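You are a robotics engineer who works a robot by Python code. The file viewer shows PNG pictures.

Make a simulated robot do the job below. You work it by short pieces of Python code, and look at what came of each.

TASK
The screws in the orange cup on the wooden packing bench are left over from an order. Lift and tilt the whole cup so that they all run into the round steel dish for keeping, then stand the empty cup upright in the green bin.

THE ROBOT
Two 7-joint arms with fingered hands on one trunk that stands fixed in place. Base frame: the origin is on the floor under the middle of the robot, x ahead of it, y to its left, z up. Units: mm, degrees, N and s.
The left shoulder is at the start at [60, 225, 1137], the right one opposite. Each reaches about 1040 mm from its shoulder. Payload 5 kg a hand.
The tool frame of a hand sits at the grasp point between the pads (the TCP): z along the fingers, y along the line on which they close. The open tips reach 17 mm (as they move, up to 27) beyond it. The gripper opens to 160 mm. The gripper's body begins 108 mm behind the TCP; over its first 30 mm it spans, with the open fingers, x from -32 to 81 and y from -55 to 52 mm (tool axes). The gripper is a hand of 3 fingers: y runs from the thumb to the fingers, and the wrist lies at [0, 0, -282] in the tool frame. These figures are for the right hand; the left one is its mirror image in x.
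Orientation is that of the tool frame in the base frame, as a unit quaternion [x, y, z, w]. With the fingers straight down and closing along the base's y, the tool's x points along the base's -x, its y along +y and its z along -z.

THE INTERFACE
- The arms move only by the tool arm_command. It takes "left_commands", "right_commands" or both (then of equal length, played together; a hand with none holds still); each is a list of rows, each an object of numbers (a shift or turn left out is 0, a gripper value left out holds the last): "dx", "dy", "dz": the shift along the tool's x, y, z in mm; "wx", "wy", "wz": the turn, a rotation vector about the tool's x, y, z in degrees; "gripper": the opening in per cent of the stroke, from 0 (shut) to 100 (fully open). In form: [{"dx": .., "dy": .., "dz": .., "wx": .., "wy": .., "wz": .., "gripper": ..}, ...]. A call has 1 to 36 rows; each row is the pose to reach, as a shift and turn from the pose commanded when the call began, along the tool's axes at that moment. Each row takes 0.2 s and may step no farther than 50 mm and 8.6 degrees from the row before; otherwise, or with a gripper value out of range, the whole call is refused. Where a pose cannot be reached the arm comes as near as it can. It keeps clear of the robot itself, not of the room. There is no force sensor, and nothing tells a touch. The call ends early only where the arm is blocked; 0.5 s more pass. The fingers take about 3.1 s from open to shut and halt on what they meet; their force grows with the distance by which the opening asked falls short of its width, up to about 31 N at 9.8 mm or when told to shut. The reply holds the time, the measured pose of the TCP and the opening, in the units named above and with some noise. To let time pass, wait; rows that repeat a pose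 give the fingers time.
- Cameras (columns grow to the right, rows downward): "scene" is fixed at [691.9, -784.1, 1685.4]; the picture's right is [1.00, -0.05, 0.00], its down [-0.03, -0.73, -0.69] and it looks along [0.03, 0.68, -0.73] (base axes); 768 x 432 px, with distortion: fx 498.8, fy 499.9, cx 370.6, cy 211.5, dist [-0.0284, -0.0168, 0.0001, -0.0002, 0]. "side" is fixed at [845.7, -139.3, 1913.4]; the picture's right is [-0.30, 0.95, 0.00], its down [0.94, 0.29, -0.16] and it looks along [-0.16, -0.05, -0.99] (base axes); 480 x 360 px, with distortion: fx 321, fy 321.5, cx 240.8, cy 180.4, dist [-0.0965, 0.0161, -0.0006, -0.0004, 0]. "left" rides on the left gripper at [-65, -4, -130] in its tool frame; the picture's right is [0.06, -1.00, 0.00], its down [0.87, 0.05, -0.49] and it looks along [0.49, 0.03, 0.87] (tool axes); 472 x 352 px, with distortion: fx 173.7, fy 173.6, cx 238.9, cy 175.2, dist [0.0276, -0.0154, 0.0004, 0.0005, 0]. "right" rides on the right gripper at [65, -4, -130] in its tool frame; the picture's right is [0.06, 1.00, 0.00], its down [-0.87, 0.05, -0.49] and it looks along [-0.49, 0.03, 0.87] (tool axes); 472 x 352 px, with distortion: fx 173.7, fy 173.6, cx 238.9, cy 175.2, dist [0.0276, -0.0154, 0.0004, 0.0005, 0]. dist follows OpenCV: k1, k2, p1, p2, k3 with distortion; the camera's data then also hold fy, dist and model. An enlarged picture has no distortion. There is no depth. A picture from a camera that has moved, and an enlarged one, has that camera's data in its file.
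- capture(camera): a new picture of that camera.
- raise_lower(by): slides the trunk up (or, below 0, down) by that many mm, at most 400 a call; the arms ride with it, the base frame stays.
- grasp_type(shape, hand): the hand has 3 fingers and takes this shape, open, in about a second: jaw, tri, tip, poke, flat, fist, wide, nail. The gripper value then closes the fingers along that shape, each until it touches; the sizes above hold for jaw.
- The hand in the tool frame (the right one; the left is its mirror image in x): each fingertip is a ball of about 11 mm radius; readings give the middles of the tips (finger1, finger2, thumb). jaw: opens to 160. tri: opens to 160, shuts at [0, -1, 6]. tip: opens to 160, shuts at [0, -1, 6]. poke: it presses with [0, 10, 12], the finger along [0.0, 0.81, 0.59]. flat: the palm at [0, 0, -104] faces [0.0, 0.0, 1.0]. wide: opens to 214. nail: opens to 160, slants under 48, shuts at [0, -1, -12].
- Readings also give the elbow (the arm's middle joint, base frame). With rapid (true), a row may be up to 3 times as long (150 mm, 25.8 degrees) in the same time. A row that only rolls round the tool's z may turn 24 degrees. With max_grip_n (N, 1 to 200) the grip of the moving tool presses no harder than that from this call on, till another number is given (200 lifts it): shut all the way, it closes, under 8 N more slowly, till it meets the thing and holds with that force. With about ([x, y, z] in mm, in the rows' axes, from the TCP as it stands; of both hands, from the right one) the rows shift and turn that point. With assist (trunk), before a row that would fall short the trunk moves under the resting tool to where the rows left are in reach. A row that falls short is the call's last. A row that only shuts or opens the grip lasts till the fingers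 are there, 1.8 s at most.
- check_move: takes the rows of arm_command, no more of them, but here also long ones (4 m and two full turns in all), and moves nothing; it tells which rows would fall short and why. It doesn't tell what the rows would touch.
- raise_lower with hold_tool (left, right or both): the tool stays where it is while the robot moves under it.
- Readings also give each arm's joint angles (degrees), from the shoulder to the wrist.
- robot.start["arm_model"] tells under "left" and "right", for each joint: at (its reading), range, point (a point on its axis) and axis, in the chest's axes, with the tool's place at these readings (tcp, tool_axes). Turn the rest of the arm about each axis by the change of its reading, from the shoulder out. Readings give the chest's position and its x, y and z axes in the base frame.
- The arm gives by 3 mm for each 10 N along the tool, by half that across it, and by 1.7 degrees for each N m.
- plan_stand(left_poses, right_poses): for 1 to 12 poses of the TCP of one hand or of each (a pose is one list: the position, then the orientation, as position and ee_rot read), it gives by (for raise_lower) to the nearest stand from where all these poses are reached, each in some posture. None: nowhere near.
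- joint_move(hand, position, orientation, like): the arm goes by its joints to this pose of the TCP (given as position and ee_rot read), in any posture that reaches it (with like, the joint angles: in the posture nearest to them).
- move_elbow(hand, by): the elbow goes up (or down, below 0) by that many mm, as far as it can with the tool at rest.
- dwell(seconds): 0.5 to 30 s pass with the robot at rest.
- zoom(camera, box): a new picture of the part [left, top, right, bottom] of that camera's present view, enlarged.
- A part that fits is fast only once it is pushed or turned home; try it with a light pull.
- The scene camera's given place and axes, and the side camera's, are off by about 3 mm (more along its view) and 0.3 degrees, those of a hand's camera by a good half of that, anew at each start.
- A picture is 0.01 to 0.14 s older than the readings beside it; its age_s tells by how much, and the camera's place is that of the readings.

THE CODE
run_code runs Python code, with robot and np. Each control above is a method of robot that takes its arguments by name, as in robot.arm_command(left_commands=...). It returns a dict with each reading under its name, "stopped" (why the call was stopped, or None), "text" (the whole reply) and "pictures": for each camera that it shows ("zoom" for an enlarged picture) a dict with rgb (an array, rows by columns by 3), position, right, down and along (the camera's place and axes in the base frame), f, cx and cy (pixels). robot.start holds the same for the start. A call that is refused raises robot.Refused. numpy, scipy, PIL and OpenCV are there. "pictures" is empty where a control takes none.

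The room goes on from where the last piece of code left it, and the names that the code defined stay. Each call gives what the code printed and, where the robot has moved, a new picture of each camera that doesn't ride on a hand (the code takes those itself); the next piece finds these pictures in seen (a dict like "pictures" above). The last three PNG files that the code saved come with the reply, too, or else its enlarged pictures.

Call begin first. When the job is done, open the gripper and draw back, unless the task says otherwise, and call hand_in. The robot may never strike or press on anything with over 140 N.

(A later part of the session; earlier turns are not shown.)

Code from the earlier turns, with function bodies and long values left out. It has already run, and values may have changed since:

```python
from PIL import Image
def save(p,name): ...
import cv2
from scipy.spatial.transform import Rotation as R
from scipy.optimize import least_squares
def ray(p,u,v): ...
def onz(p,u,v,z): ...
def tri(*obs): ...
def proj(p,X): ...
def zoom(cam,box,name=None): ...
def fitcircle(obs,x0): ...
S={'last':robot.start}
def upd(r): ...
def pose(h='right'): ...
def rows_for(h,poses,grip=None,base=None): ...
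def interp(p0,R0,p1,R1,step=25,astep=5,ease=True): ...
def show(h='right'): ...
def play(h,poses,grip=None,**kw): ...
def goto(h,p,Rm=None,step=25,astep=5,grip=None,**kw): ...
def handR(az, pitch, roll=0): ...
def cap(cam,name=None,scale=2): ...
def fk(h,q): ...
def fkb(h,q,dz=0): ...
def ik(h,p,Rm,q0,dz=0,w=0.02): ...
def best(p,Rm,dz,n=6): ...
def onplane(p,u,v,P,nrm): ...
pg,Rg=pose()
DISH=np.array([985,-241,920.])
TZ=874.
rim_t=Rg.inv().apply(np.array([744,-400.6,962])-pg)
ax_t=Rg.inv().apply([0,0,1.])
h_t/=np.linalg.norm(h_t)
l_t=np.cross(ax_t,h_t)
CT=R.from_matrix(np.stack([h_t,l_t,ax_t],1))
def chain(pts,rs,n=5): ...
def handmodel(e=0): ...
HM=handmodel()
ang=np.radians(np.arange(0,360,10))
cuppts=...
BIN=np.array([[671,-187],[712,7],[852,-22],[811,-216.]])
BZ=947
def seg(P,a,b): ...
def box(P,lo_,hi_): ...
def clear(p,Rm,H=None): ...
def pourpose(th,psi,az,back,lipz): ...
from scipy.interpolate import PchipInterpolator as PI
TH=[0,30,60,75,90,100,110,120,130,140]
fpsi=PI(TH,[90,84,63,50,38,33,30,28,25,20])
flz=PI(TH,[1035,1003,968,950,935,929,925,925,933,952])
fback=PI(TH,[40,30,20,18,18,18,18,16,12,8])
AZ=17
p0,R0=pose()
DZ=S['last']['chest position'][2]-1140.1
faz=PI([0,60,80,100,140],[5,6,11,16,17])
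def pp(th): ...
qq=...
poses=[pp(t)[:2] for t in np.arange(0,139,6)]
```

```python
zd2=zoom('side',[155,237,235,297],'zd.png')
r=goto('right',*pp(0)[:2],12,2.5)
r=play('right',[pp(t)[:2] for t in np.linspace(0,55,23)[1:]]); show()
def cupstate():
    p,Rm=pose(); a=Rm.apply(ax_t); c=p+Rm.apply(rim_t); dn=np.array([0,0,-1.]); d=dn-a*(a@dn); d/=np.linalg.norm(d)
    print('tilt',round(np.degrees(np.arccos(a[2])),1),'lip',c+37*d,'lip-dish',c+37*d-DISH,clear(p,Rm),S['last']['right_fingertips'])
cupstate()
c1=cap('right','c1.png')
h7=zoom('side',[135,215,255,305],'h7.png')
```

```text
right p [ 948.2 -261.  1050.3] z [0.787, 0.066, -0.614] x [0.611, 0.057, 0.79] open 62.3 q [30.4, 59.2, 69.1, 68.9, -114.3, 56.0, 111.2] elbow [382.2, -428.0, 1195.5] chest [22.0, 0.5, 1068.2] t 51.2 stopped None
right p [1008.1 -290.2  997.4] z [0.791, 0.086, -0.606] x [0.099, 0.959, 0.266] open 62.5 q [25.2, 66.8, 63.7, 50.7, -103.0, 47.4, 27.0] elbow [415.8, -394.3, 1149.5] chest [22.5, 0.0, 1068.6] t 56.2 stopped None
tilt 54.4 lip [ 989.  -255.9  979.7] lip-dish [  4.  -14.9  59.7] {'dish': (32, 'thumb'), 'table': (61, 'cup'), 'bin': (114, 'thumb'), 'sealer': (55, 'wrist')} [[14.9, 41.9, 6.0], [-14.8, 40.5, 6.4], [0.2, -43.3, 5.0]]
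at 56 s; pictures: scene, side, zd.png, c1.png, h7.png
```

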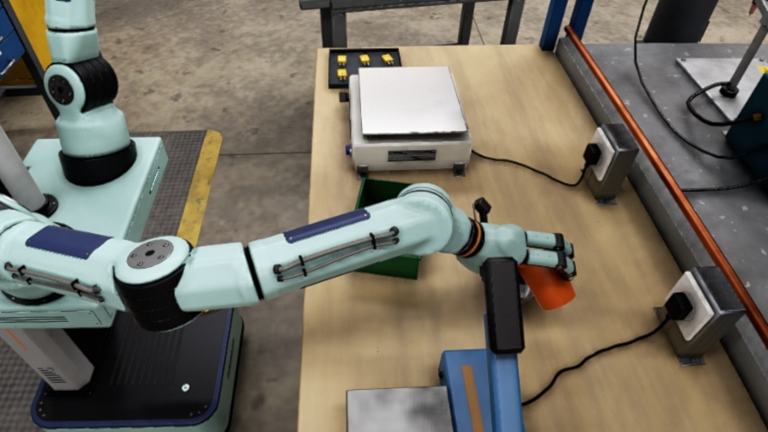

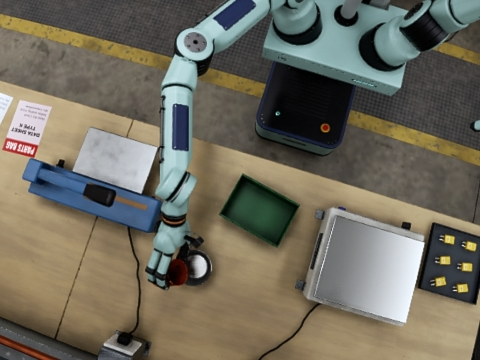

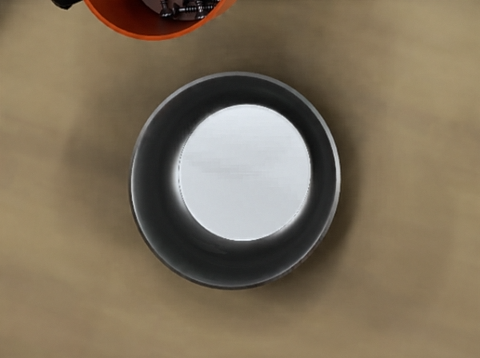

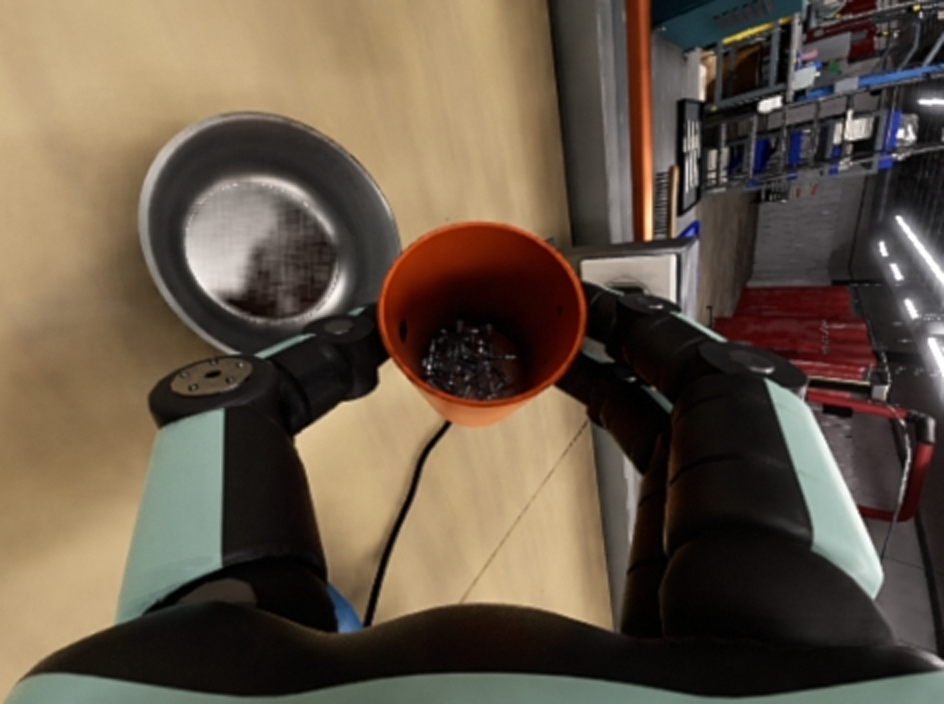

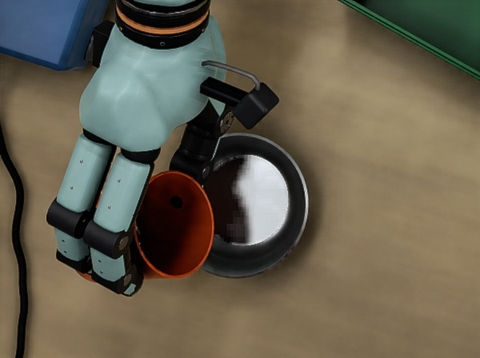

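```python
hd=zoom('right',[55,45,215,185],'hd.png')
dpts=[(139,215),(245,112),(401,240),(190,328),(168,142),(355,163),(150,272)]
for z in (916,919,922,925):
    P=np.array([onz(c1,(u-.5)/2,(v-.5)/2,z) for u,v in dpts]); s=least_squares(lambda x:np.hypot(P[:,0]-x[0],P[:,1]-x[1])-x[2],[985,-244,55]); print(z,s.x,s.fun)
im=np.ascontiguousarray(hd['rgb']).astype(np.uint8).copy()
for u,v in proj(hd,DISH+55*np.c_[np.cos(ang),np.sin(ang),0*ang]): cv2.circle(im,(int(round(u)),int(round(v))),1,(0,255,0),-1)
Image.fromarray(cv2.resize(im,None,fx=2,fy=2)).save('hd.png')
```

```text
916 [ 989.7 -247.3   57.8] [ 0.   0.4  0.9 -0.4  0.6 -1.4 -0.2]
919 [ 988.3 -247.2   56.8] [ 0.   0.4  0.9 -0.4  0.6 -1.4 -0.2]
922 [ 986.9 -247.    55.8] [ 0.   0.4  0.9 -0.4  0.6 -1.4 -0.2]
925 [ 985.5 -246.9   54.9] [ 0.   0.4  0.9 -0.4  0.6 -1.3 -0.2]
at 56 s; pictures: hd.png
```

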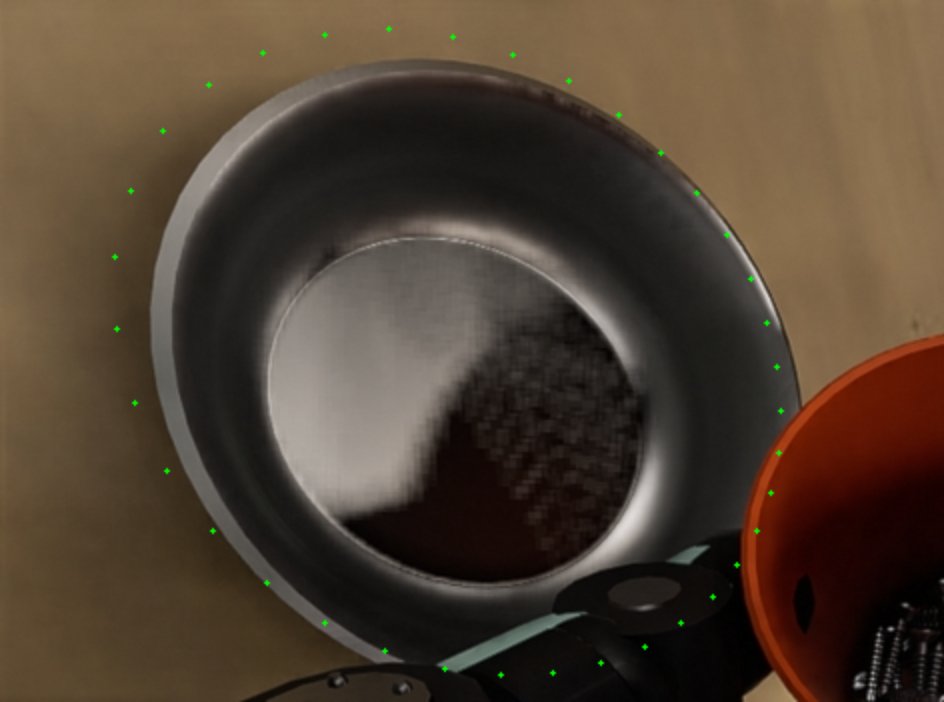

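```python
DISH=np.array([986,-246,924.])
flz=PI(TH,[1039,1007,972,954,939,933,929,929,937,956])
def clear(p,Rm,H=None):
    out={}
    for k,v in (H or HM).items():
        P=p+Rm.apply(v[:,:3]); r_=v[:,3]
        rz=np.c_[np.hypot(P[:,0]-DISH[0],P[:,1]-DISH[1]),P[:,2]]
        d={'dish':seg(rz,np.array([53.5,DISH[2]-1]),np.array([42,878]))-1.5,'table':P[:,2]-878,
           'bin':np.hypot(np.min([seg(P[:,:2],BIN[i],BIN[(i+1)%4]) for i in range(4)],0),np.maximum(0,P[:,2]-BZ)),
           'sealer':np.minimum(box(P,[820,-900,0],[925,-395,952]),box(P,[835,-800,1050],[885,-415,1230]))}
        for o,dd in d.items():
            m=(dd-r_).min()
            if o not in out or m<out[o][0]: out[o]=(int(round(m)),k)
    return out
def track(t0,t1,rate):
    ts=np.linspace(t0,t1,int(np.ceil(abs(t1-t0)/rate))+1)[1:]
    r=play('right',[pp(t)[:2] for t in ts]); show(); cupstate(); return r
r=track(55,82,1.5)
hd=zoom('right',[70,20,320,220],'hd.png')
h7=zoom('side',[135,215,255,305],'h7.png')
h6=zoom('scene',[460,215,610,325],'h6.png')
```

```text
right p [1020.9 -277.6  985.2] z [0.741, 0.13, -0.658] x [-0.336, 0.921, -0.196] open 62.5 q [17.3, 68.8, 54.7, 35.5, -83.1, 49.8, -27.4] elbow [434.5, -345.4, 1152.6] chest [22.2, -0.5, 1069.4] t 60.3 stopped None
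tilt 75.4 lip [ 998.7 -256.9  954.4] lip-dish [ 12.7 -10.9  30.4] {'dish': (14, 'thumb'), 'table': (60, 'thumb'), 'bin': (121, 'cam'), 'sealer': (44, 'wrist')} [[14.9, 41.9, 6.0], [-14.8, 40.5, 6.4], [0.2, -43.3, 5.0]]
at 60 s; pictures: scene, side, hd.png, h7.png, h6.png
```

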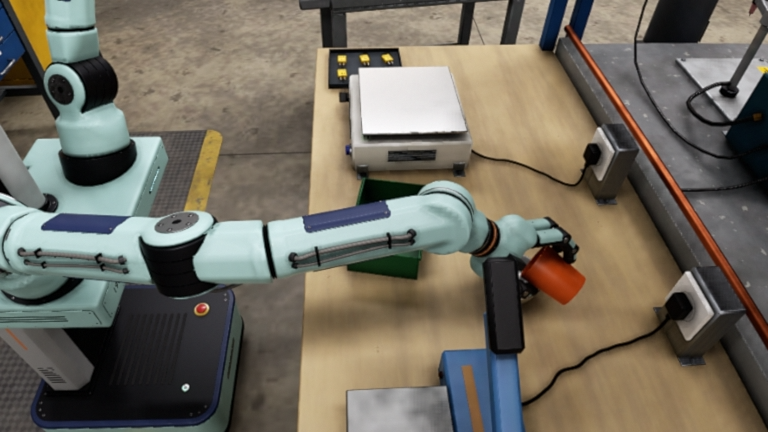

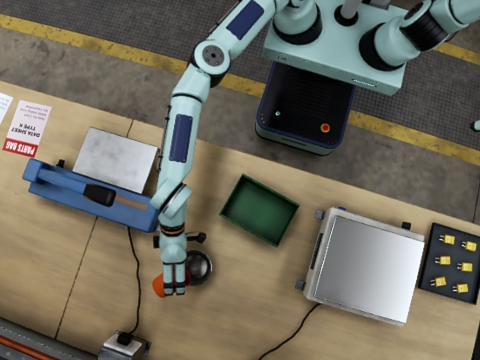

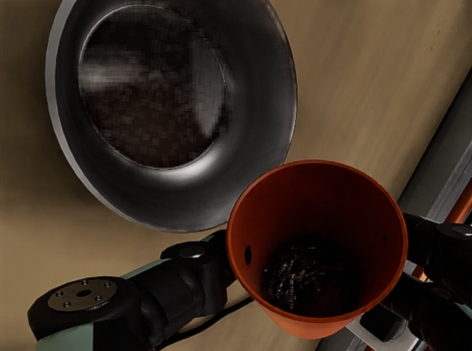

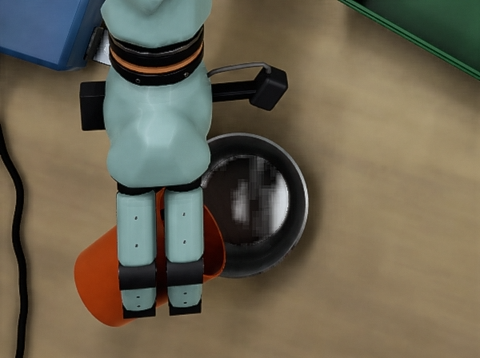

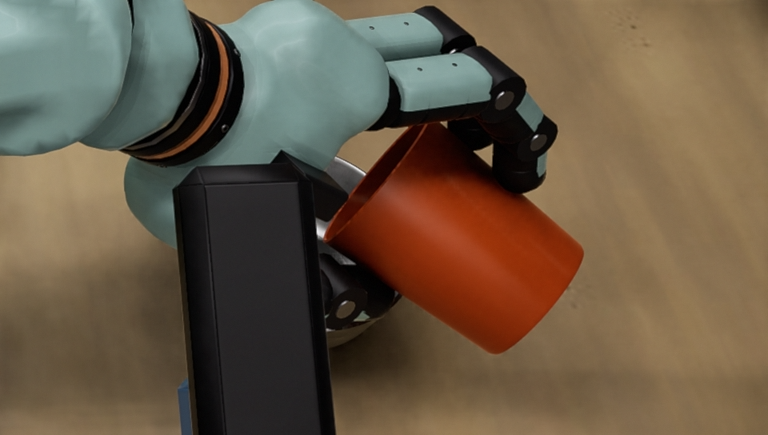

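```python
print(r['text'])
poses=[pp(t)[:2] for t in np.arange(77,139,2)]
print(robot.check_move(right_commands=rows_for('right',poses))['text'])
```

```text
clock: 60.3
left_position: [479.8, 381.0, 1286.8]
left_ee_rot: [0.0, 1.0, 0.0, -0.001]
left_opening: 159.8
left_shape: jaw
left_fingertips: [[-14.5, 90.8, 5.9], [14.7, 91.0, 5.9], [-0.6, -91.8, 5.4]]
left_joint angles: [-17.7, 2.9, -14.6, 71.6, -68.4, 132.2, 39.1]
left_elbow: [116.2, 351.9, 1443.6]
right_position: [1020.9, -277.6, 985.2]
right_ee_rot: [0.489, 0.768, 0.279, 0.305]
right_opening: 62.5
right_shape: jaw
right_fingertips: [[14.9, 41.9, 6.0], [-14.8, 40.5, 6.4], [0.2, -43.3, 5.0]]
right_joint angles: [17.3, 68.8, 54.7, 35.5, -83.1, 49.8, -27.4]
right_elbow: [434.5, -345.4, 1152.6]
right hand out of reach, approached as far as the arm can: row 15 (row 15: the arm is stretched; short by 3.0 mm and 3.0 degrees)
right joints allow a turn about the tool's z of: [220.0, -130.0]
trunk travel left (down, up): [-451.0, 139.0]
chest position: [22.2, -0.5, 1069.4]
chest axes: [[0.9998, 0.0, -0.0213], [0.0, 1.0, -0.0001], [0.0213, 0.0001, 0.9998]]
every row is in reach
right fingertips at the last pose, as now bent (base frame): [[974.0, -202.0, 986.0], [977.0, -210.0, 1015.0], [998.0, -285.0, 980.0]]
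at 60 s; pictures: scene, side
```

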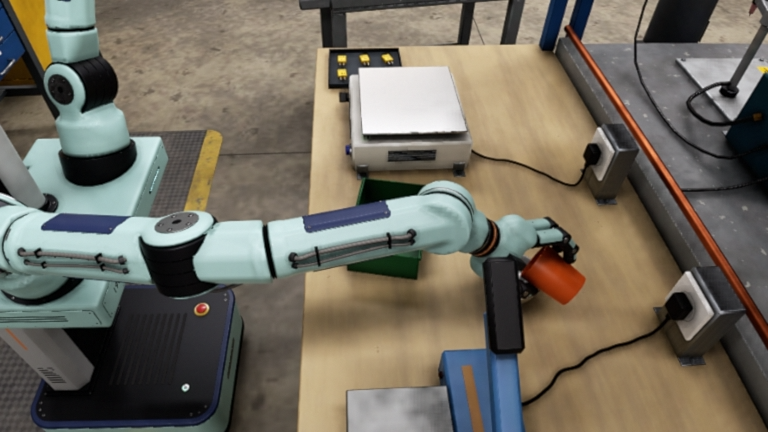

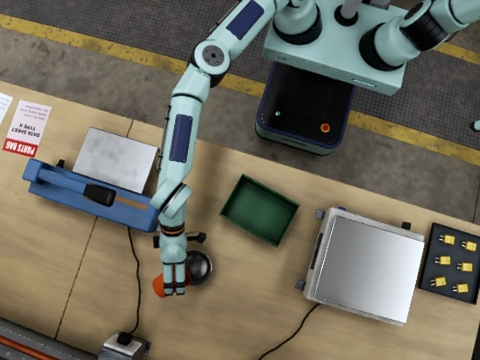

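```python
fpsi=PI(TH,[90,84,66,57,45,37,31,28,25,20]); flz=PI(TH,[1039,1007,972,956,942,935,930,929,937,956]); fback=PI(TH,[40,30,16,12,14,17,18,16,12,8])
qq=np.array(S['last']['right_joint angles'],float)
for th in (75,80,85,90,95,100,105,110,120,130,138):
    p,Rm,D=pp(th); qq,e=ik('right',p,Rm,qq,DZ)
    print(th,'D',round(D),'pitch',round(-np.degrees(np.arcsin(Rm.apply([0,0,1])[2]))),p,{k:v[0] for k,v in clear(p,Rm).items()},qq.round(),round(e))
r=goto('right',*pp(74)[:2],3,1); cupstate()
def err(th):
    p,Rm=pose(); a,b,_=pp(th); print('err',p-a,(b.inv()*Rm).as_rotvec(degrees=True),[l for l in S['last']['text'].split('\n') if 'reach' in l or 'block' in l])
err(74)
r=play('right',[pp(74)[:2]]*2); err(74)
r=track(74,88,1.2); err(88)
hd=zoom('right',[90,0,340,220],'hd.png')
h6=zoom('scene',[460,215,610,325],'h6.png')
```

```text
75 D 136 pitch 35 [1016.  -276.2  986.5] {'dish': 14, 'table': 58, 'bin': 113, 'sealer': 53} [ 23.  65.  53.  51. -90.  37.  -2.] 0
80 D 141 pitch 35 [1016.6 -271.9  984.1] {'dish': 12, 'table': 56, 'bin': 100, 'sealer': 51} [ 24.  66.  55.  51. -89.  37. -12.] 0
85 D 146 pitch 35 [1017.1 -267.6  981.7] {'dish': 10, 'table': 55, 'bin': 87, 'sealer': 49} [ 24.  67.  56.  50. -88.  36. -23.] 0
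90 D 152 pitch 34 [1017.1 -263.3  979.5] {'dish': 9, 'table': 55, 'bin': 75, 'sealer': 47} [ 25.  67.  57.  50. -87.  36. -33.] 0
95 D 158 pitch 33 [1017.  -259.4  977.5] {'dish': 10, 'table': 56, 'bin': 64, 'sealer': 46} [ 26.  68.  59.  51. -87.  34. -42.] 0
100 D 163 pitch 31 [1016.1 -256.1  975.8] {'dish': 10, 'table': 57, 'bin': 54, 'sealer': 47} [ 27.  68.  59.  54. -88.  31. -46.] 0
105 D 167 pitch 28 [1013.9 -253.2  973.9] {'dish': 11, 'table': 54, 'bin': 45, 'sealer': 52} [ 29.  68.  58.  57. -91.  26. -46.] 0
110 D 170 pitch 25 [1010.9 -251.   972.8] {'dish': 12, 'table': 52, 'bin': 37, 'sealer': 57} [ 30.  67.  57.  61. -97.  20. -41.] 0
120 D 174 pitch 17 [1001.7 -248.1  972.4] {'dish': 17, 'table': 50, 'bin': 32, 'sealer': 62} [  38.   75.   71.   68. -131.   20.  -30.] 0
130 D 177 pitch 9 [ 990.3 -246.7  979.8] {'dish': 26, 'table': 30, 'bin': 35, 'sealer': 59} [  44.   85.   83.   74. -152.   21.  -30.] 0
138 D 180 pitch 2 [ 981.2 -246.4  992.6] {'dish': 40, 'table': 22, 'bin': 39, 'sealer': 56} [  46.   92.   90.   77. -163.   19.  -33.] 0
right p [1016.7 -276.7  988.1] z [0.813, 0.133, -0.567] x [-0.23, 0.968, -0.103] open 62.5 q [23.1, 64.2, 51.3, 51.6, -88.2, 35.2, 0.7] elbow [410.6, -386.3, 1168.6] chest [22.2, -0.6, 1069.4] t 63.5 stopped None
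tilt 74.5 lip [ 995.4 -254.4  957.9] lip-dish [ 9.4 -8.4 33.9] {'dish': (15, 'thumb'), 'table': (59, 'thumb'), 'bin': (113, 'palm'), 'sealer': (54, 'wrist')} [[14.9, 41.9, 6.0], [-14.8, 40.5, 6.4], [0.2, -43.3, 5.0]]
err [0.8 0.4 1.1] [-0.5 -0.  -0.3] []
err [-0.4 -0.1 -1.9] [-0.2  0.1 -0.2] []
right p [1015.5 -265.7  981.3] z [0.804, 0.189, -0.563] x [-0.461, 0.796, -0.392] open 62.5 q [24.1, 65.8, 54.1, 51.0, -84.6, 34.9, -28.3] elbow [414.6, -391.2, 1157.0] chest [22.0, -0.8, 1069.4] t 67.1 stopped None
tilt 87.8 lip [ 996.  -253.4  944.7] lip-dish [10.  -7.4 20.7] {'dish': (11, 'thumb'), 'table': (56, 'thumb'), 'bin': (81, 'cam'), 'sealer': (48, 'wrist')} [[14.9, 41.9, 6.0], [-14.8, 40.5, 6.4], [0.2, -43.3, 5.0]]
err [-1.7 -0.7  0.9] [ 0.2 -0.1  0.3] []
at 67 s; pictures: scene, side, hd.png, h6.png
```

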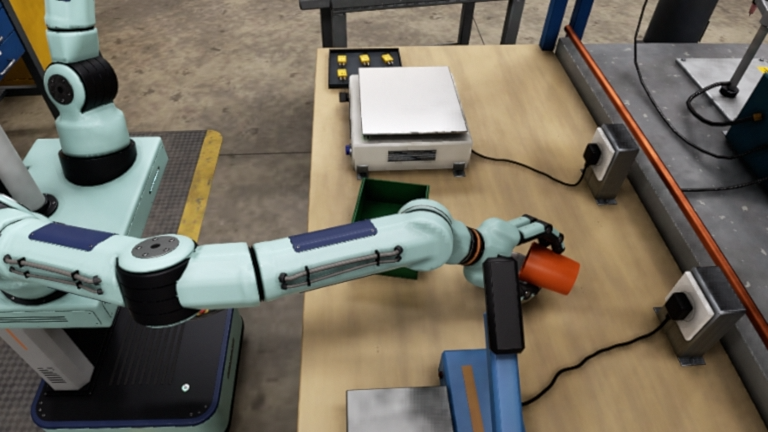

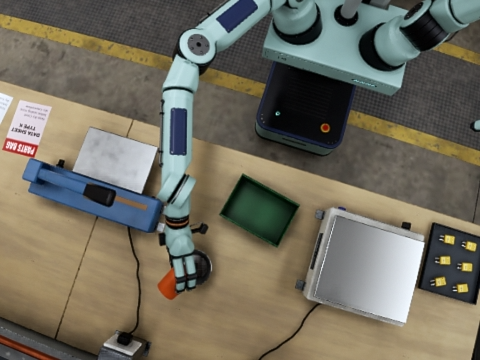

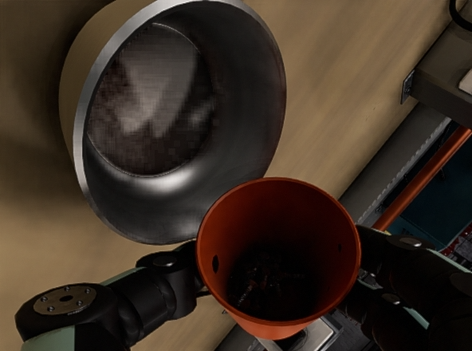

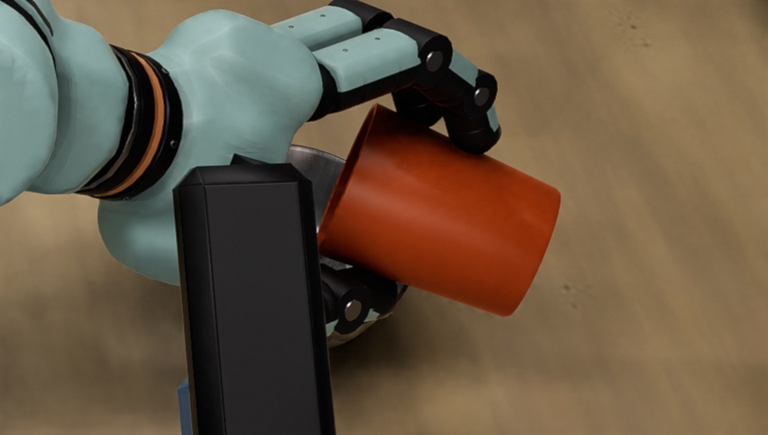

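```python
def look(name='hd.png',box=[110,0,370,220],g=0.6,overlay=True):
    z=zoom('right',box); im=(255*(np.asarray(z['rgb'])/255.)**g).astype(np.uint8); im=cv2.resize(im,None,fx=2,fy=2,interpolation=cv2.INTER_CUBIC)
    if overlay:
        p,Rm=pose()
        for P,col in ((DISH+55*np.c_[np.cos(ang),np.sin(ang),0*ang],(0,255,0)),(p+Rm.apply(cuppts[:36]),(0,200,255))):
            for u,v in proj(z,P):
                if abs(u)<3000 and abs(v)<3000: cv2.circle(im,(int(round(2*u+.5)),int(round(2*v+.5))),2,col,-1)
    Image.fromarray(im).save(name); return z
look('a.png')
r=track(88,100,0.7); err(100)
look('b.png')
```

```text
right p [1016.5 -256.8  976.6] z [0.825, 0.239, -0.513] x [-0.549, 0.559, -0.622] open 61.6 q [26.4, 67.2, 56.5, 53.1, -83.6, 29.8, -48.2] elbow [415.6, -403.4, 1143.8] chest [22.1, -0.5, 1069.4] t 71.4 stopped None
tilt 100.0 lip [1002.6 -251.9  935.8] lip-dish [16.6 -5.9 11.8] {'dish': (11, 'thumb'), 'table': (58, 'cup'), 'bin': (56, 'cam'), 'sealer': (46, 'wrist')} [[14.9, 41.9, 6.0], [-14.8, 40.5, 6.4], [0.2, -43.3, 5.0]]
err [ 0.4 -0.7  0.8] [-0.1  0.2 -0.2] []
at 71 s; pictures: scene, side, a.png, b.png
```

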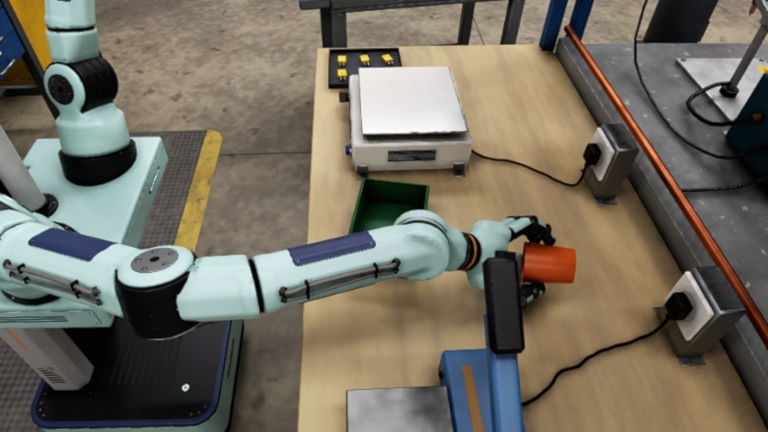

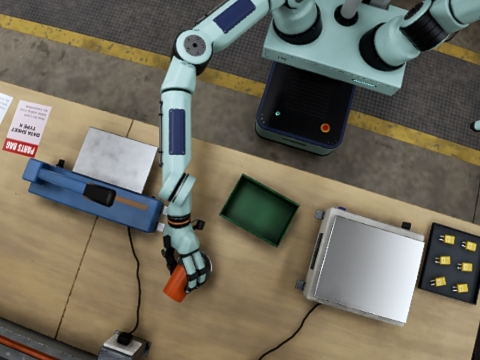

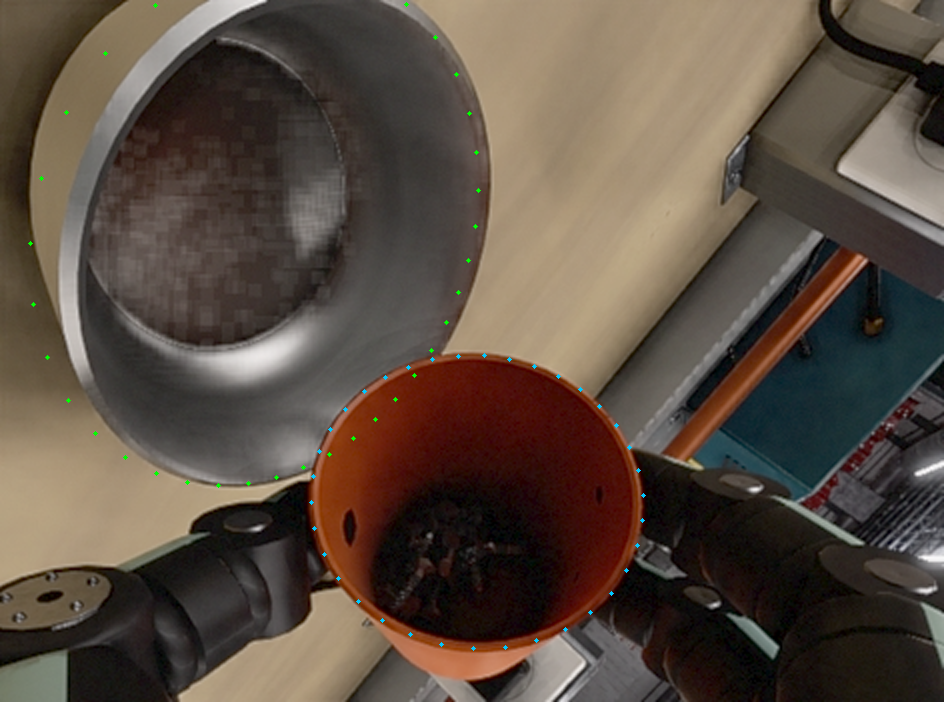

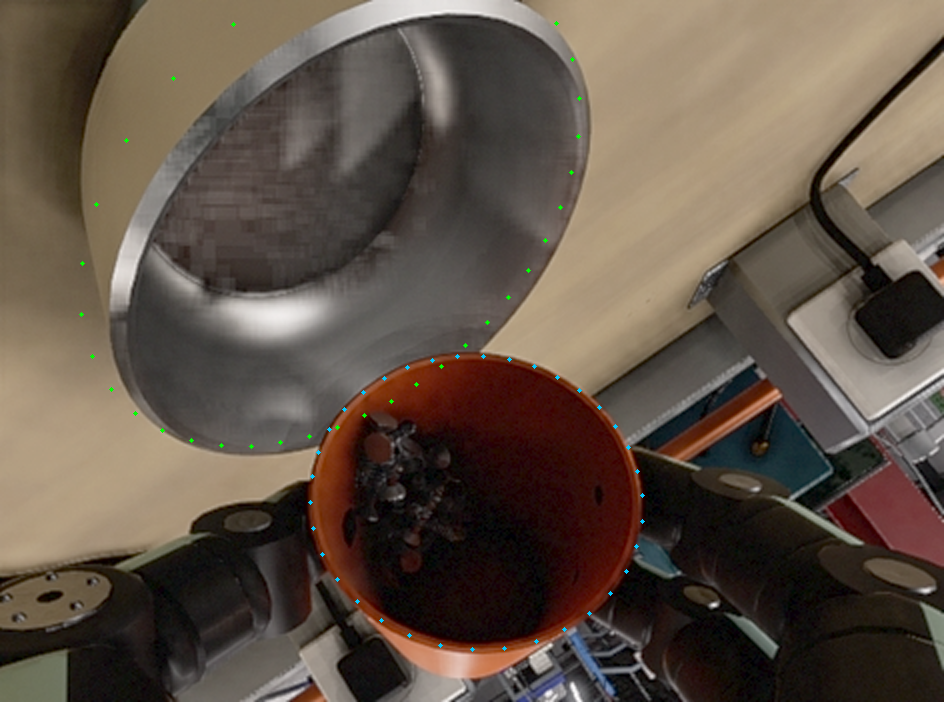

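```python
zb_=zoom('right',[110,0,370,220])
bp=[((u-.5)/2,(v-.5)/2) for u,v in [(109,320),(130,228),(200,115),(290,40),(380,0),(591,130),(560,35),(545,275),(265,455),(160,425)]]
ap=[(73,150),(84,88),(113,38),(286,85),(270,35),(272,160),(157,245),(103,220)]
dp=[((u-.5)/2,(v-.5)/2) for u,v in dpts]
print(fitcircle([(zb_,bp)],[986,-246,926,55]))
for z in (924,927,930,933):
    for nm,pq,cc in (('100',zb_,bp),('88',hd,ap),('55',c1,dp)):
        P=np.array([onz(pq,u,v,z) for u,v in cc]); s=least_squares(lambda x:np.hypot(P[:,0]-x[0],P[:,1]-x[1])-x[2],[985,-244,55]); print(z,nm,s.x,round(float(np.abs(s.fun).max()),1),end=' | ')
    print()
```

```text
(array([ 873.4, -255.9,  999.8,    0. ]), array([ 0.,  0.,  0.,  0., -0., -0., -0.,  0., -0., -0.]))
924 100 [ 993.7 -244.3   57.5] 1.0 | 924 88 [ 993.  -244.3   57.1] 0.7 | 924 55 [ 986.  -246.9   55.2] 1.3 | 
927 100 [ 989.  -244.8   55.2] 0.9 | 927 88 [ 989.6 -244.2   55.4] 0.7 | 927 55 [ 984.6 -246.8   54.2] 1.3 | 
930 100 [ 984.2 -245.2   52.9] 0.9 | 930 88 [ 986.3 -244.1   53.8] 0.6 | 930 55 [ 983.2 -246.6   53.2] 1.3 | 
933 100 [ 979.5 -245.7   50.7] 0.9 | 933 88 [ 982.9 -243.9   52.1] 0.6 | 933 55 [ 981.8 -246.5   52.2] 1.3 |
at 71 s; pictures: 100_zoom.png
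```

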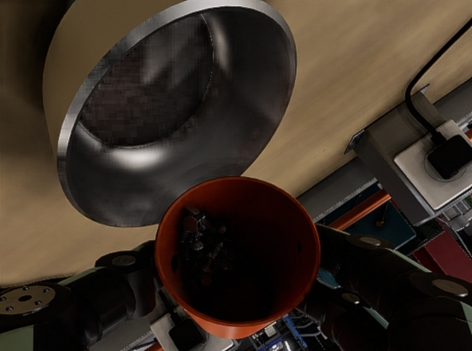

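```python
DISH=np.array([988.5,-244.5,927.])
flz=PI(TH,[1039,1007,972,956,943,936,932,932,940,959]); fback=PI(TH,[40,30,16,12,14,16,17,16,12,8])
for th in (100,105,110,115,120,130,138): print(th,pp(th)[0],clear(*pp(th)[:2]))
r=track(100,108,0.4); err(108)
upd(robot.dwell(seconds=1.0))
look('b.png')
h7=zoom('side',[135,215,255,305],'h7.png')
```

```text
100 [1017.6 -254.3  976.8] {'dish': (8, 'thumb'), 'table': (58, 'cup'), 'bin': (55, 'cam'), 'sealer': (48, 'wrist')}
105 [1015.4 -251.5  975.3] {'dish': (10, 'thumb'), 'table': (55, 'cup'), 'bin': (45, 'cam'), 'sealer': (53, 'wrist')}
110 [1012.4 -249.3  974.8] {'dish': (11, 'thumb'), 'table': (54, 'cup'), 'bin': (38, 'cam'), 'sealer': (58, 'wrist')}
115 [1008.6 -247.8  975.3] {'dish': (14, 'thumb'), 'table': (54, 'cup'), 'bin': (33, 'cam'), 'sealer': (63, 'wrist')}
120 [1004.2 -246.6  975.4] {'dish': (17, 'thumb'), 'table': (53, 'cam'), 'bin': (32, 'cam'), 'sealer': (64, 'thumb')}
130 [ 992.8 -245.2  982.8] {'dish': (26, 'thumb'), 'table': (33, 'cam'), 'bin': (35, 'cam'), 'sealer': (61, 'palm')}
138 [ 983.7 -244.9  995.6] {'dish': (40, 'thumb'), 'table': (25, 'cam'), 'bin': (39, 'cam'), 'sealer': (59, 'palm')}
right p [1015.1 -248.4  974.4] z [0.859, 0.253, -0.445] x [-0.512, 0.438, -0.739] open 61.6 q [28.0, 66.1, 53.4, 58.7, -88.4, 20.4, -45.1] elbow [405.0, -415.1, 1147.9] chest [22.2, -0.5, 1069.4] t 76.6 stopped None
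tilt 107.9 lip [1006.4 -246.1  931.9] lip-dish [17.9 -1.6  4.9] {'dish': (10, 'thumb'), 'table': (54, 'cup'), 'bin': (40, 'cam'), 'sealer': (56, 'wrist')} [[14.9, 41.9, 6.0], [-14.8, 40.5, 6.4], [0.2, -43.3, 5.0]]
err [ 1.4  1.7 -0.3] [0.  0.1 0.1] []
at 78 s; pictures: scene, side, b.png, h7.png
```

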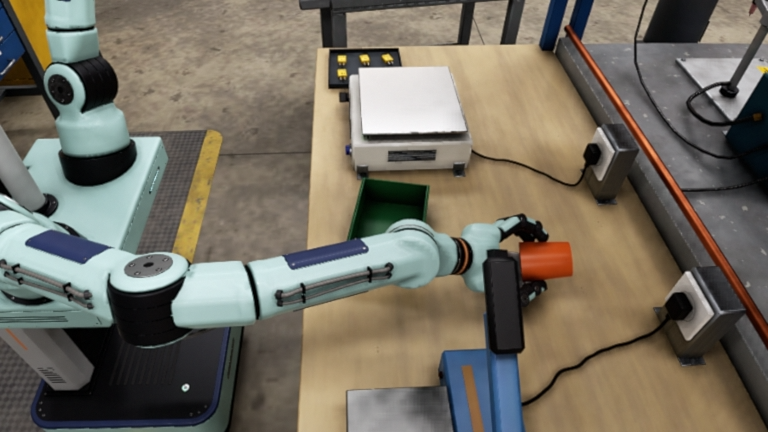

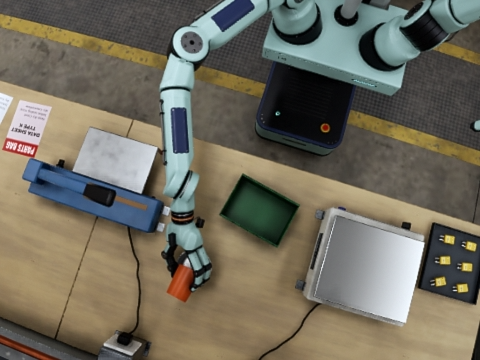

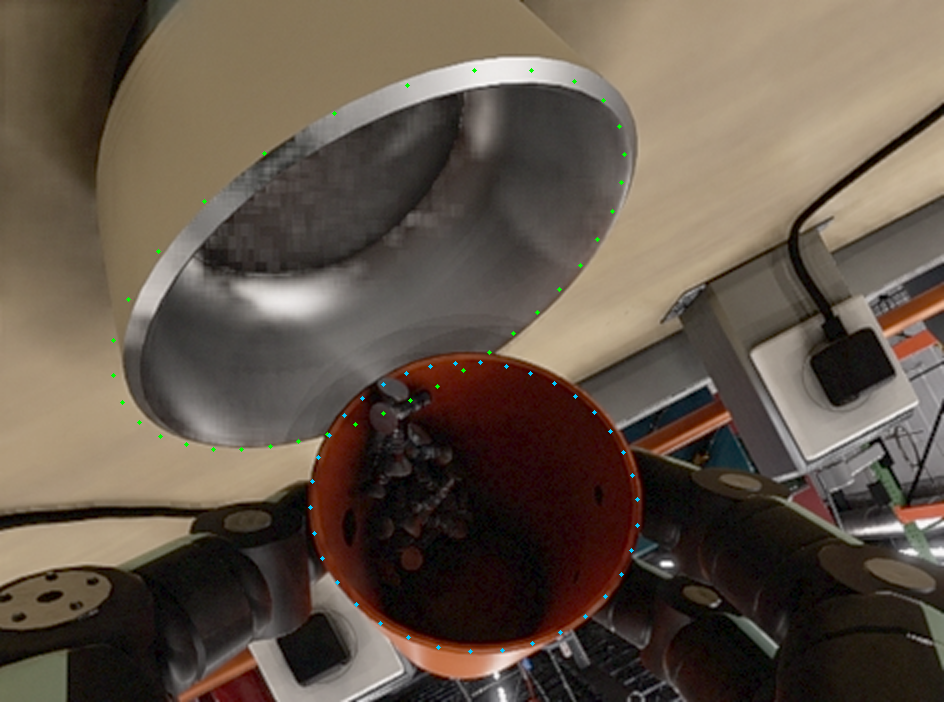

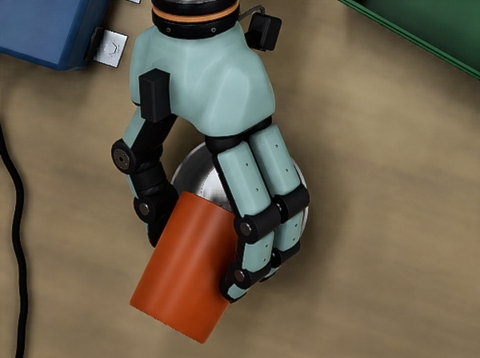

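```python
r=track(108,117,0.3); err(117)
upd(robot.dwell(seconds=1.0))
look('b.png',overlay=False)
h7=zoom('side',[135,215,255,305],'h7.png')
```

```text
right p [1004.8 -247.5  974.9] z [0.898, 0.279, -0.341] x [-0.426, 0.349, -0.835] open 61.6 q [32.4, 66.9, 56.2, 65.3, -113.6, 13.1, -26.7] elbow [395.1, -437.0, 1133.6] chest [22.5, -0.2, 1065.7] t 84.0 stopped None
tilt 116.5 lip [1002.4 -246.7  931.5] lip-dish [13.9 -2.2  4.5] {'dish': (15, 'thumb'), 'table': (53, 'cup'), 'bin': (33, 'cam'), 'sealer': (63, 'wrist')} [[14.9, 41.9, 6.0], [-14.8, 40.5, 6.4], [0.2, -43.3, 5.0]]
err [-2.1 -0.2 -0.5] [-0.3  0.7 -0.1] []
at 85 s; pictures: scene, side, b.png, h7.png
```

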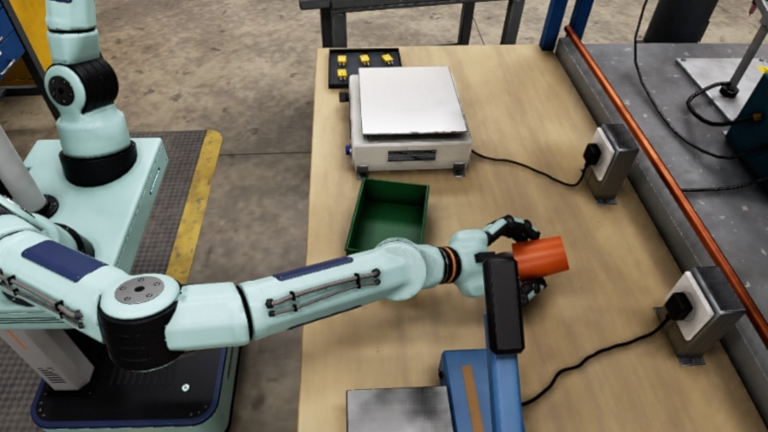

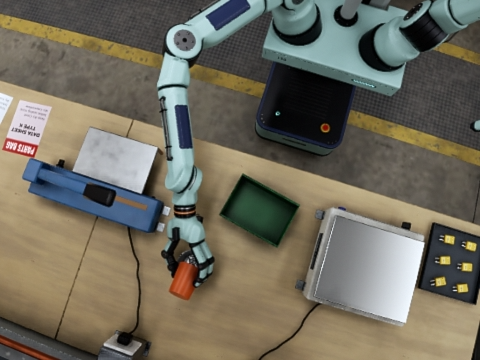

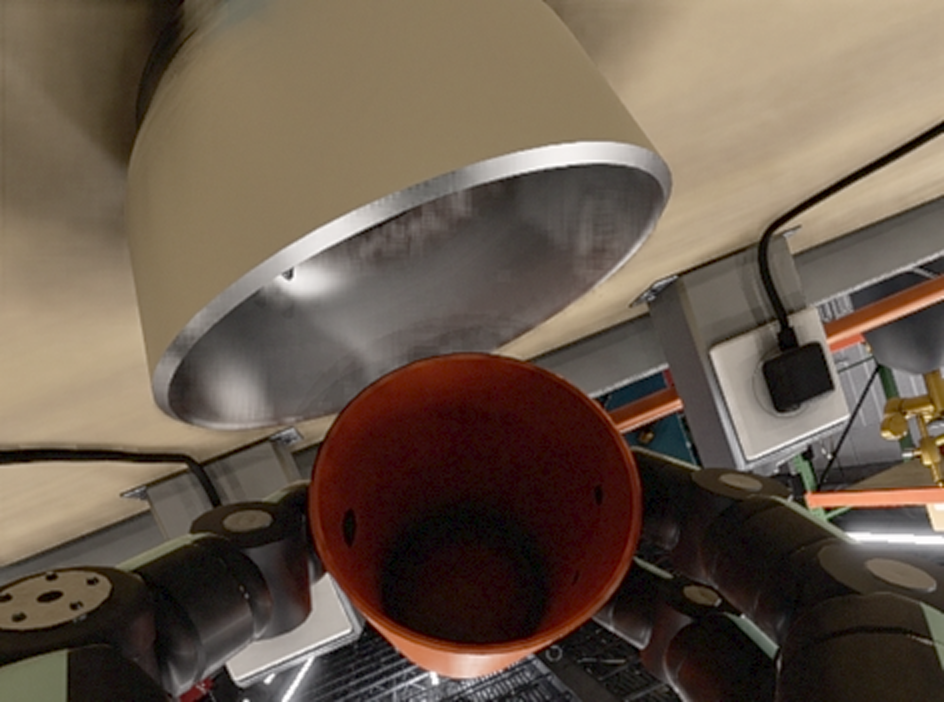

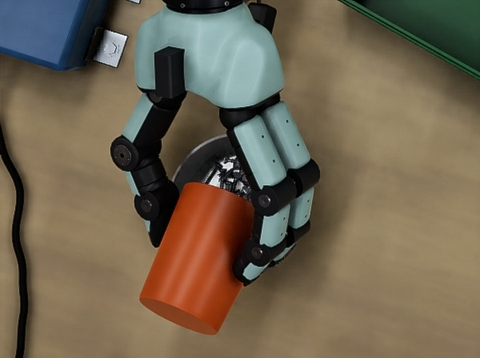

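```python
r=track(117,125,0.8); err(125)
upd(robot.dwell(seconds=1.0))
look('a.png',box=[180,95,300,220],g=0.45,overlay=False)
ts=np.linspace(125,0,51)[1:]
poses=[]
for t in ts:
    p,Rm,_=pp(t); w=np.clip((125-t)/30,0,1); w=w*w*(3-2*w); v=np.clip(t/70,0,1)
    poses.append((p+w*v*np.array([-35,5,35]),Rm))
print([min(v[0] for v in clear(*x).values()) for x in poses])
print(robot.check_move(right_commands=rows_for('right',poses[::2]))['text'])
```

```text
right p [1000.8 -245.8  977.5] z [0.941, 0.264, -0.213] x [-0.291, 0.305, -0.907] open 61.6 q [40.0, 77.7, 73.8, 71.1, -148.8, 19.5, -18.3] elbow [384.9, -463.1, 1058.2] chest [23.0, -0.3, 1067.6] t 87.4 stopped None
tilt 125.6 lip [1005.2 -245.7  934.3] lip-dish [16.7 -1.2  7.3] {'dish': (20, 'thumb'), 'table': (39, 'cam'), 'bin': (31, 'cam'), 'sealer': (64, 'thumb')} [[14.9, 41.9, 6.0], [-14.8, 40.5, 6.4], [0.2, -43.3, 5.0]]
err [ 2.  -0.  -0.4] [ 0.9 -0.9 -0.1] []
[19, 19, 21, 24, 27, 31, 34, 38, 41, 43, 44, 44, 44, 43, 43, 43, 43, 43, 44, 44, 45, 46, 47, 47, 48, 47, 46, 45, 45, 44, 44, 44, 44, 45, 45, 46, 47, 48, 49, 50, 51, 52, 53, 53, 54, 55, 55, 55, 55, 55]
every row is in reach
right fingertips at the last pose, as now bent (base frame): [[967.0, -301.0, 1061.0], [948.0, -304.0, 1037.0], [947.0, -219.0, 1045.0]]
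at 88 s; pictures: scene, side, a.png
```

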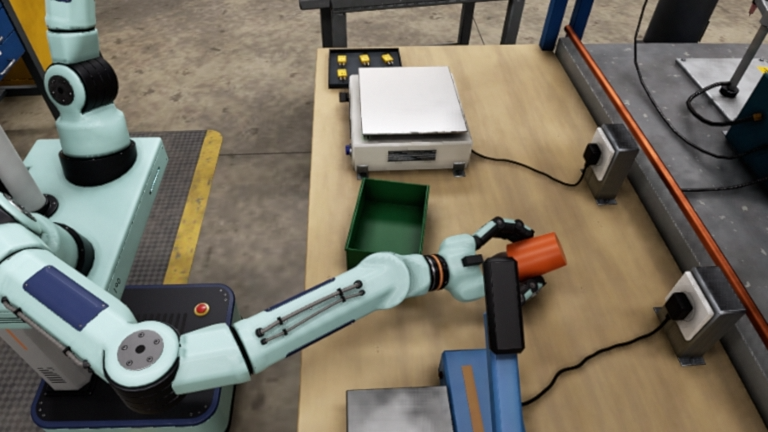

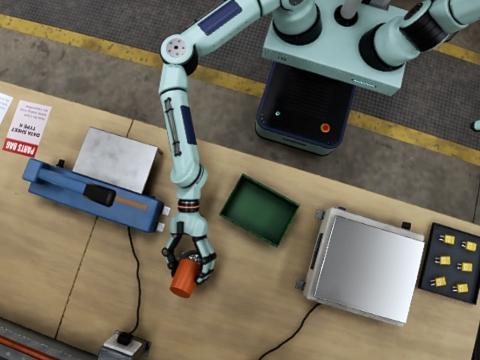

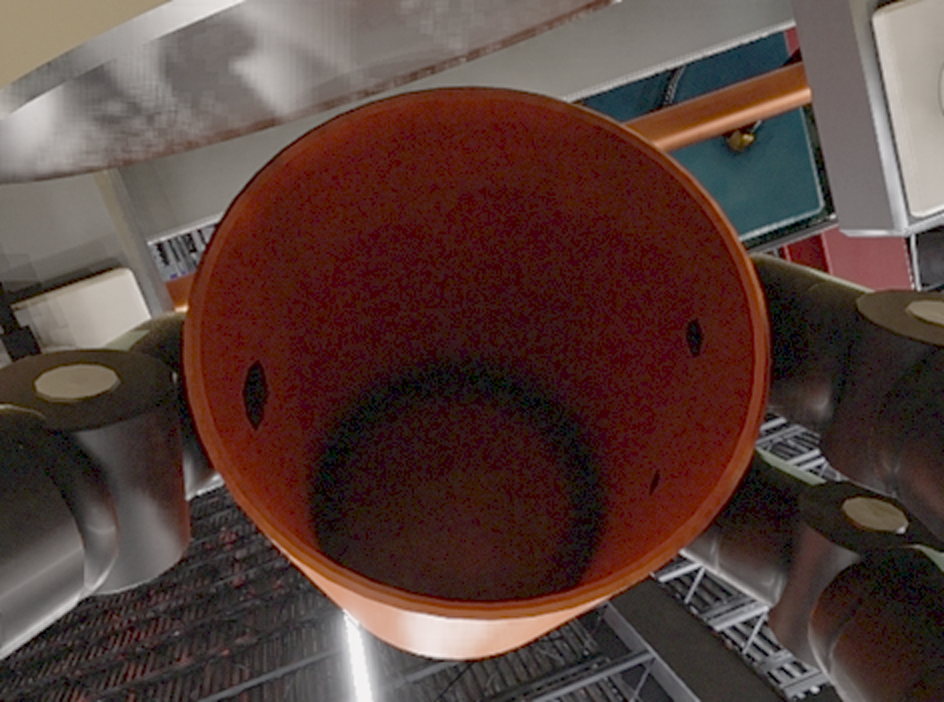

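```python
r=play('right',poses[:25]); show(); print([l for l in r['text'].split('\n') if 'reach' in l])
if not any('reach' in l for l in r['text'].split('\n')):
    r=play('right',poses[25:]); show(); print([l for l in r['text'].split('\n') if 'reach' in l])
    r=goto('right',[810,-200,1070],handR(5,38),15,3)
cupstate()
zd3=zoom('side',[155,237,235,297],'zd.png')
zw=zoom('side',[90,170,310,350],'zw.png')
zs=zoom('scene',[300,170,700,400],'zs.png')
```

```text
right p [ 982.9 -280.8 1024.8] z [0.806, 0.089, -0.586] x [-0.02, 0.992, 0.123] open 62.1 q [18.5, 52.0, 34.3, 61.2, -76.0, 29.9, 26.2] elbow [386.9, -380.1, 1239.1] chest [23.1, -0.4, 1068.0] t 93.8 stopped None
[]
right p [ 949.3 -262.7 1048.3] z [0.784, 0.067, -0.617] x [0.615, 0.047, 0.787] open 62.2 q [11.7, 44.0, 22.8, 68.5, -67.5, 28.6, 111.5] elbow [362.6, -360.6, 1292.1] chest [22.8, 0.5, 1066.1] t 99.7 stopped None
[]
right p [ 811.2 -200.5 1069.3] z [0.784, 0.066, -0.617] x [0.615, 0.053, 0.787] open 62.2 q [-3.7, 24.1, 5.6, 101.8, -91.0, 19.4, 155.5] elbow [259.1, -329.3, 1399.9] chest [23.5, -0.1, 1066.4] t 103.0 stopped None
tilt 0.1 lip [ 805.  -164.2 1090.8] lip-dish [-183.5   80.3  163.8] {'dish': (124, 'cup'), 'table': (124, 'cup'), 'bin': (55, 'cup'), 'sealer': (137, 'fing')} [[14.9, 41.9, 6.0], [-14.8, 40.5, 6.4], [0.2, -43.3, 5.0]]
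at 103 s; pictures: scene, side, zd.png, zw.png, zs.png
```

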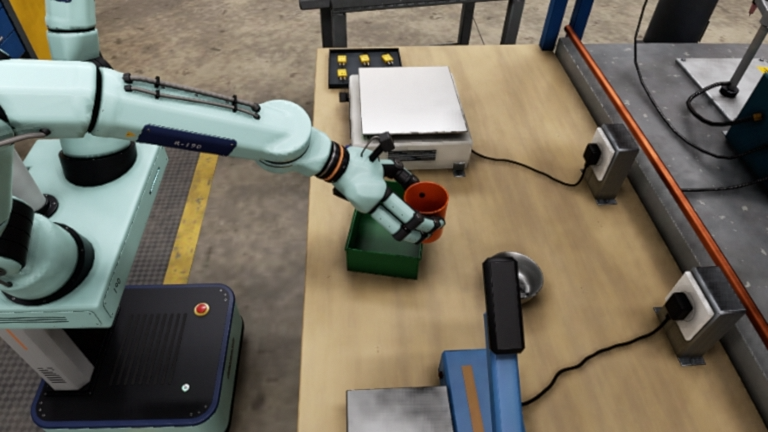

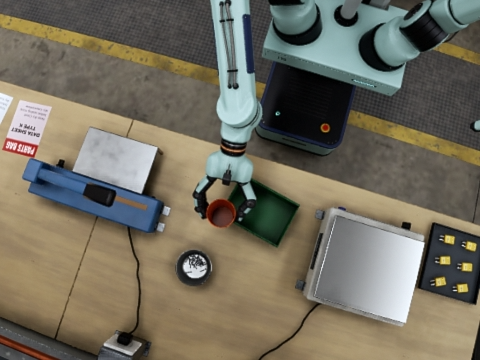

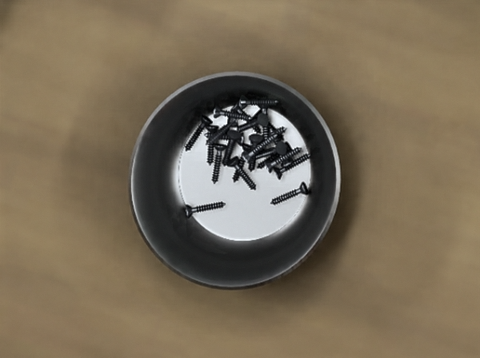

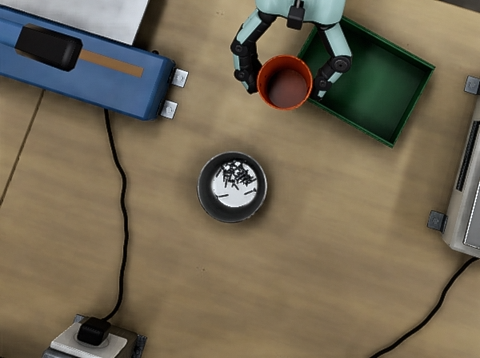

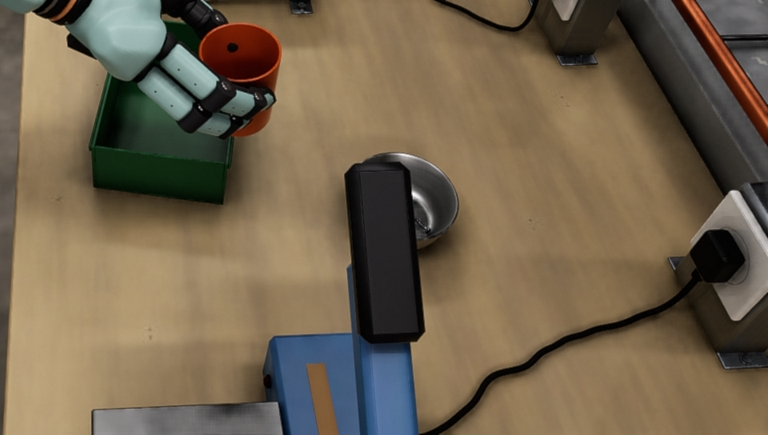

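```python
BIN=np.array([[670.8,-188],[712.3,6],[852.2,-23.5],[811.5,-217.]]); BZ=951
def binclear(p,Rm,H):
    out={}
    for k,v in H.items():
        P=p+Rm.apply(v[:,:3])
        out[k]=int(round((np.hypot(np.min([seg(P[:,:2],BIN[i],BIN[(i+1)%4]) for i in range(4)],0)-3,np.maximum(0,P[:,2]-BZ))-v[:,3]).min()))
    return out
HO=handmodel(13); HO['cup']=HM['cup']; HO['block']=np.array([[-40,0,-140,20],[-40,0,-160,20]])
BC=BIN.mean(0); e1=(BIN[1]-BIN[0]); e1/=np.linalg.norm(e1); e2=np.array([e1[1],-e1[0]])
cb_t=rim_t-25*ax_t
for az in (-12,5,20,35):
    res=[]
    for a in range(-30,31,5):
        for b in range(-10,26,5):
            Rm=handR(az,38); c=BC+a*e1+b*e2; off=Rm.apply(cb_t); p=np.r_[c-off[:2],943]
            cl_=binclear(p,Rm,HO); res.append((min(cl_.values()),a,b,p,cl_))
    res.sort(key=lambda t:-t[0]); print(az,res[0])
c1=cap('right','c1.png')
```

```text
-12 (9, 5, 10, array([ 771.7, -102.5,  943. ]), {'fing': 10, 'thumb': 9, 'palm': 40, 'cam': 97, 'wrist': 66, 'cup': 23, 'block': 49})
5 (9, 15, 5, array([768.9, -92. , 943. ]), {'fing': 11, 'thumb': 9, 'palm': 37, 'cam': 97, 'wrist': 66, 'cup': 28, 'block': 49})
20 (5, 15, 10, array([773.8, -93.2, 943. ]), {'fing': 6, 'thumb': 5, 'palm': 36, 'cam': 96, 'wrist': 59, 'cup': 23, 'block': 36})
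35 (-3, 0, 5, array([ 765.8, -107.1,  943. ]), {'fing': -2, 'thumb': -3, 'palm': 36, 'cam': 96, 'wrist': 55, 'cup': 28, 'block': 28})
at 103 s; pictures: c1.png
```

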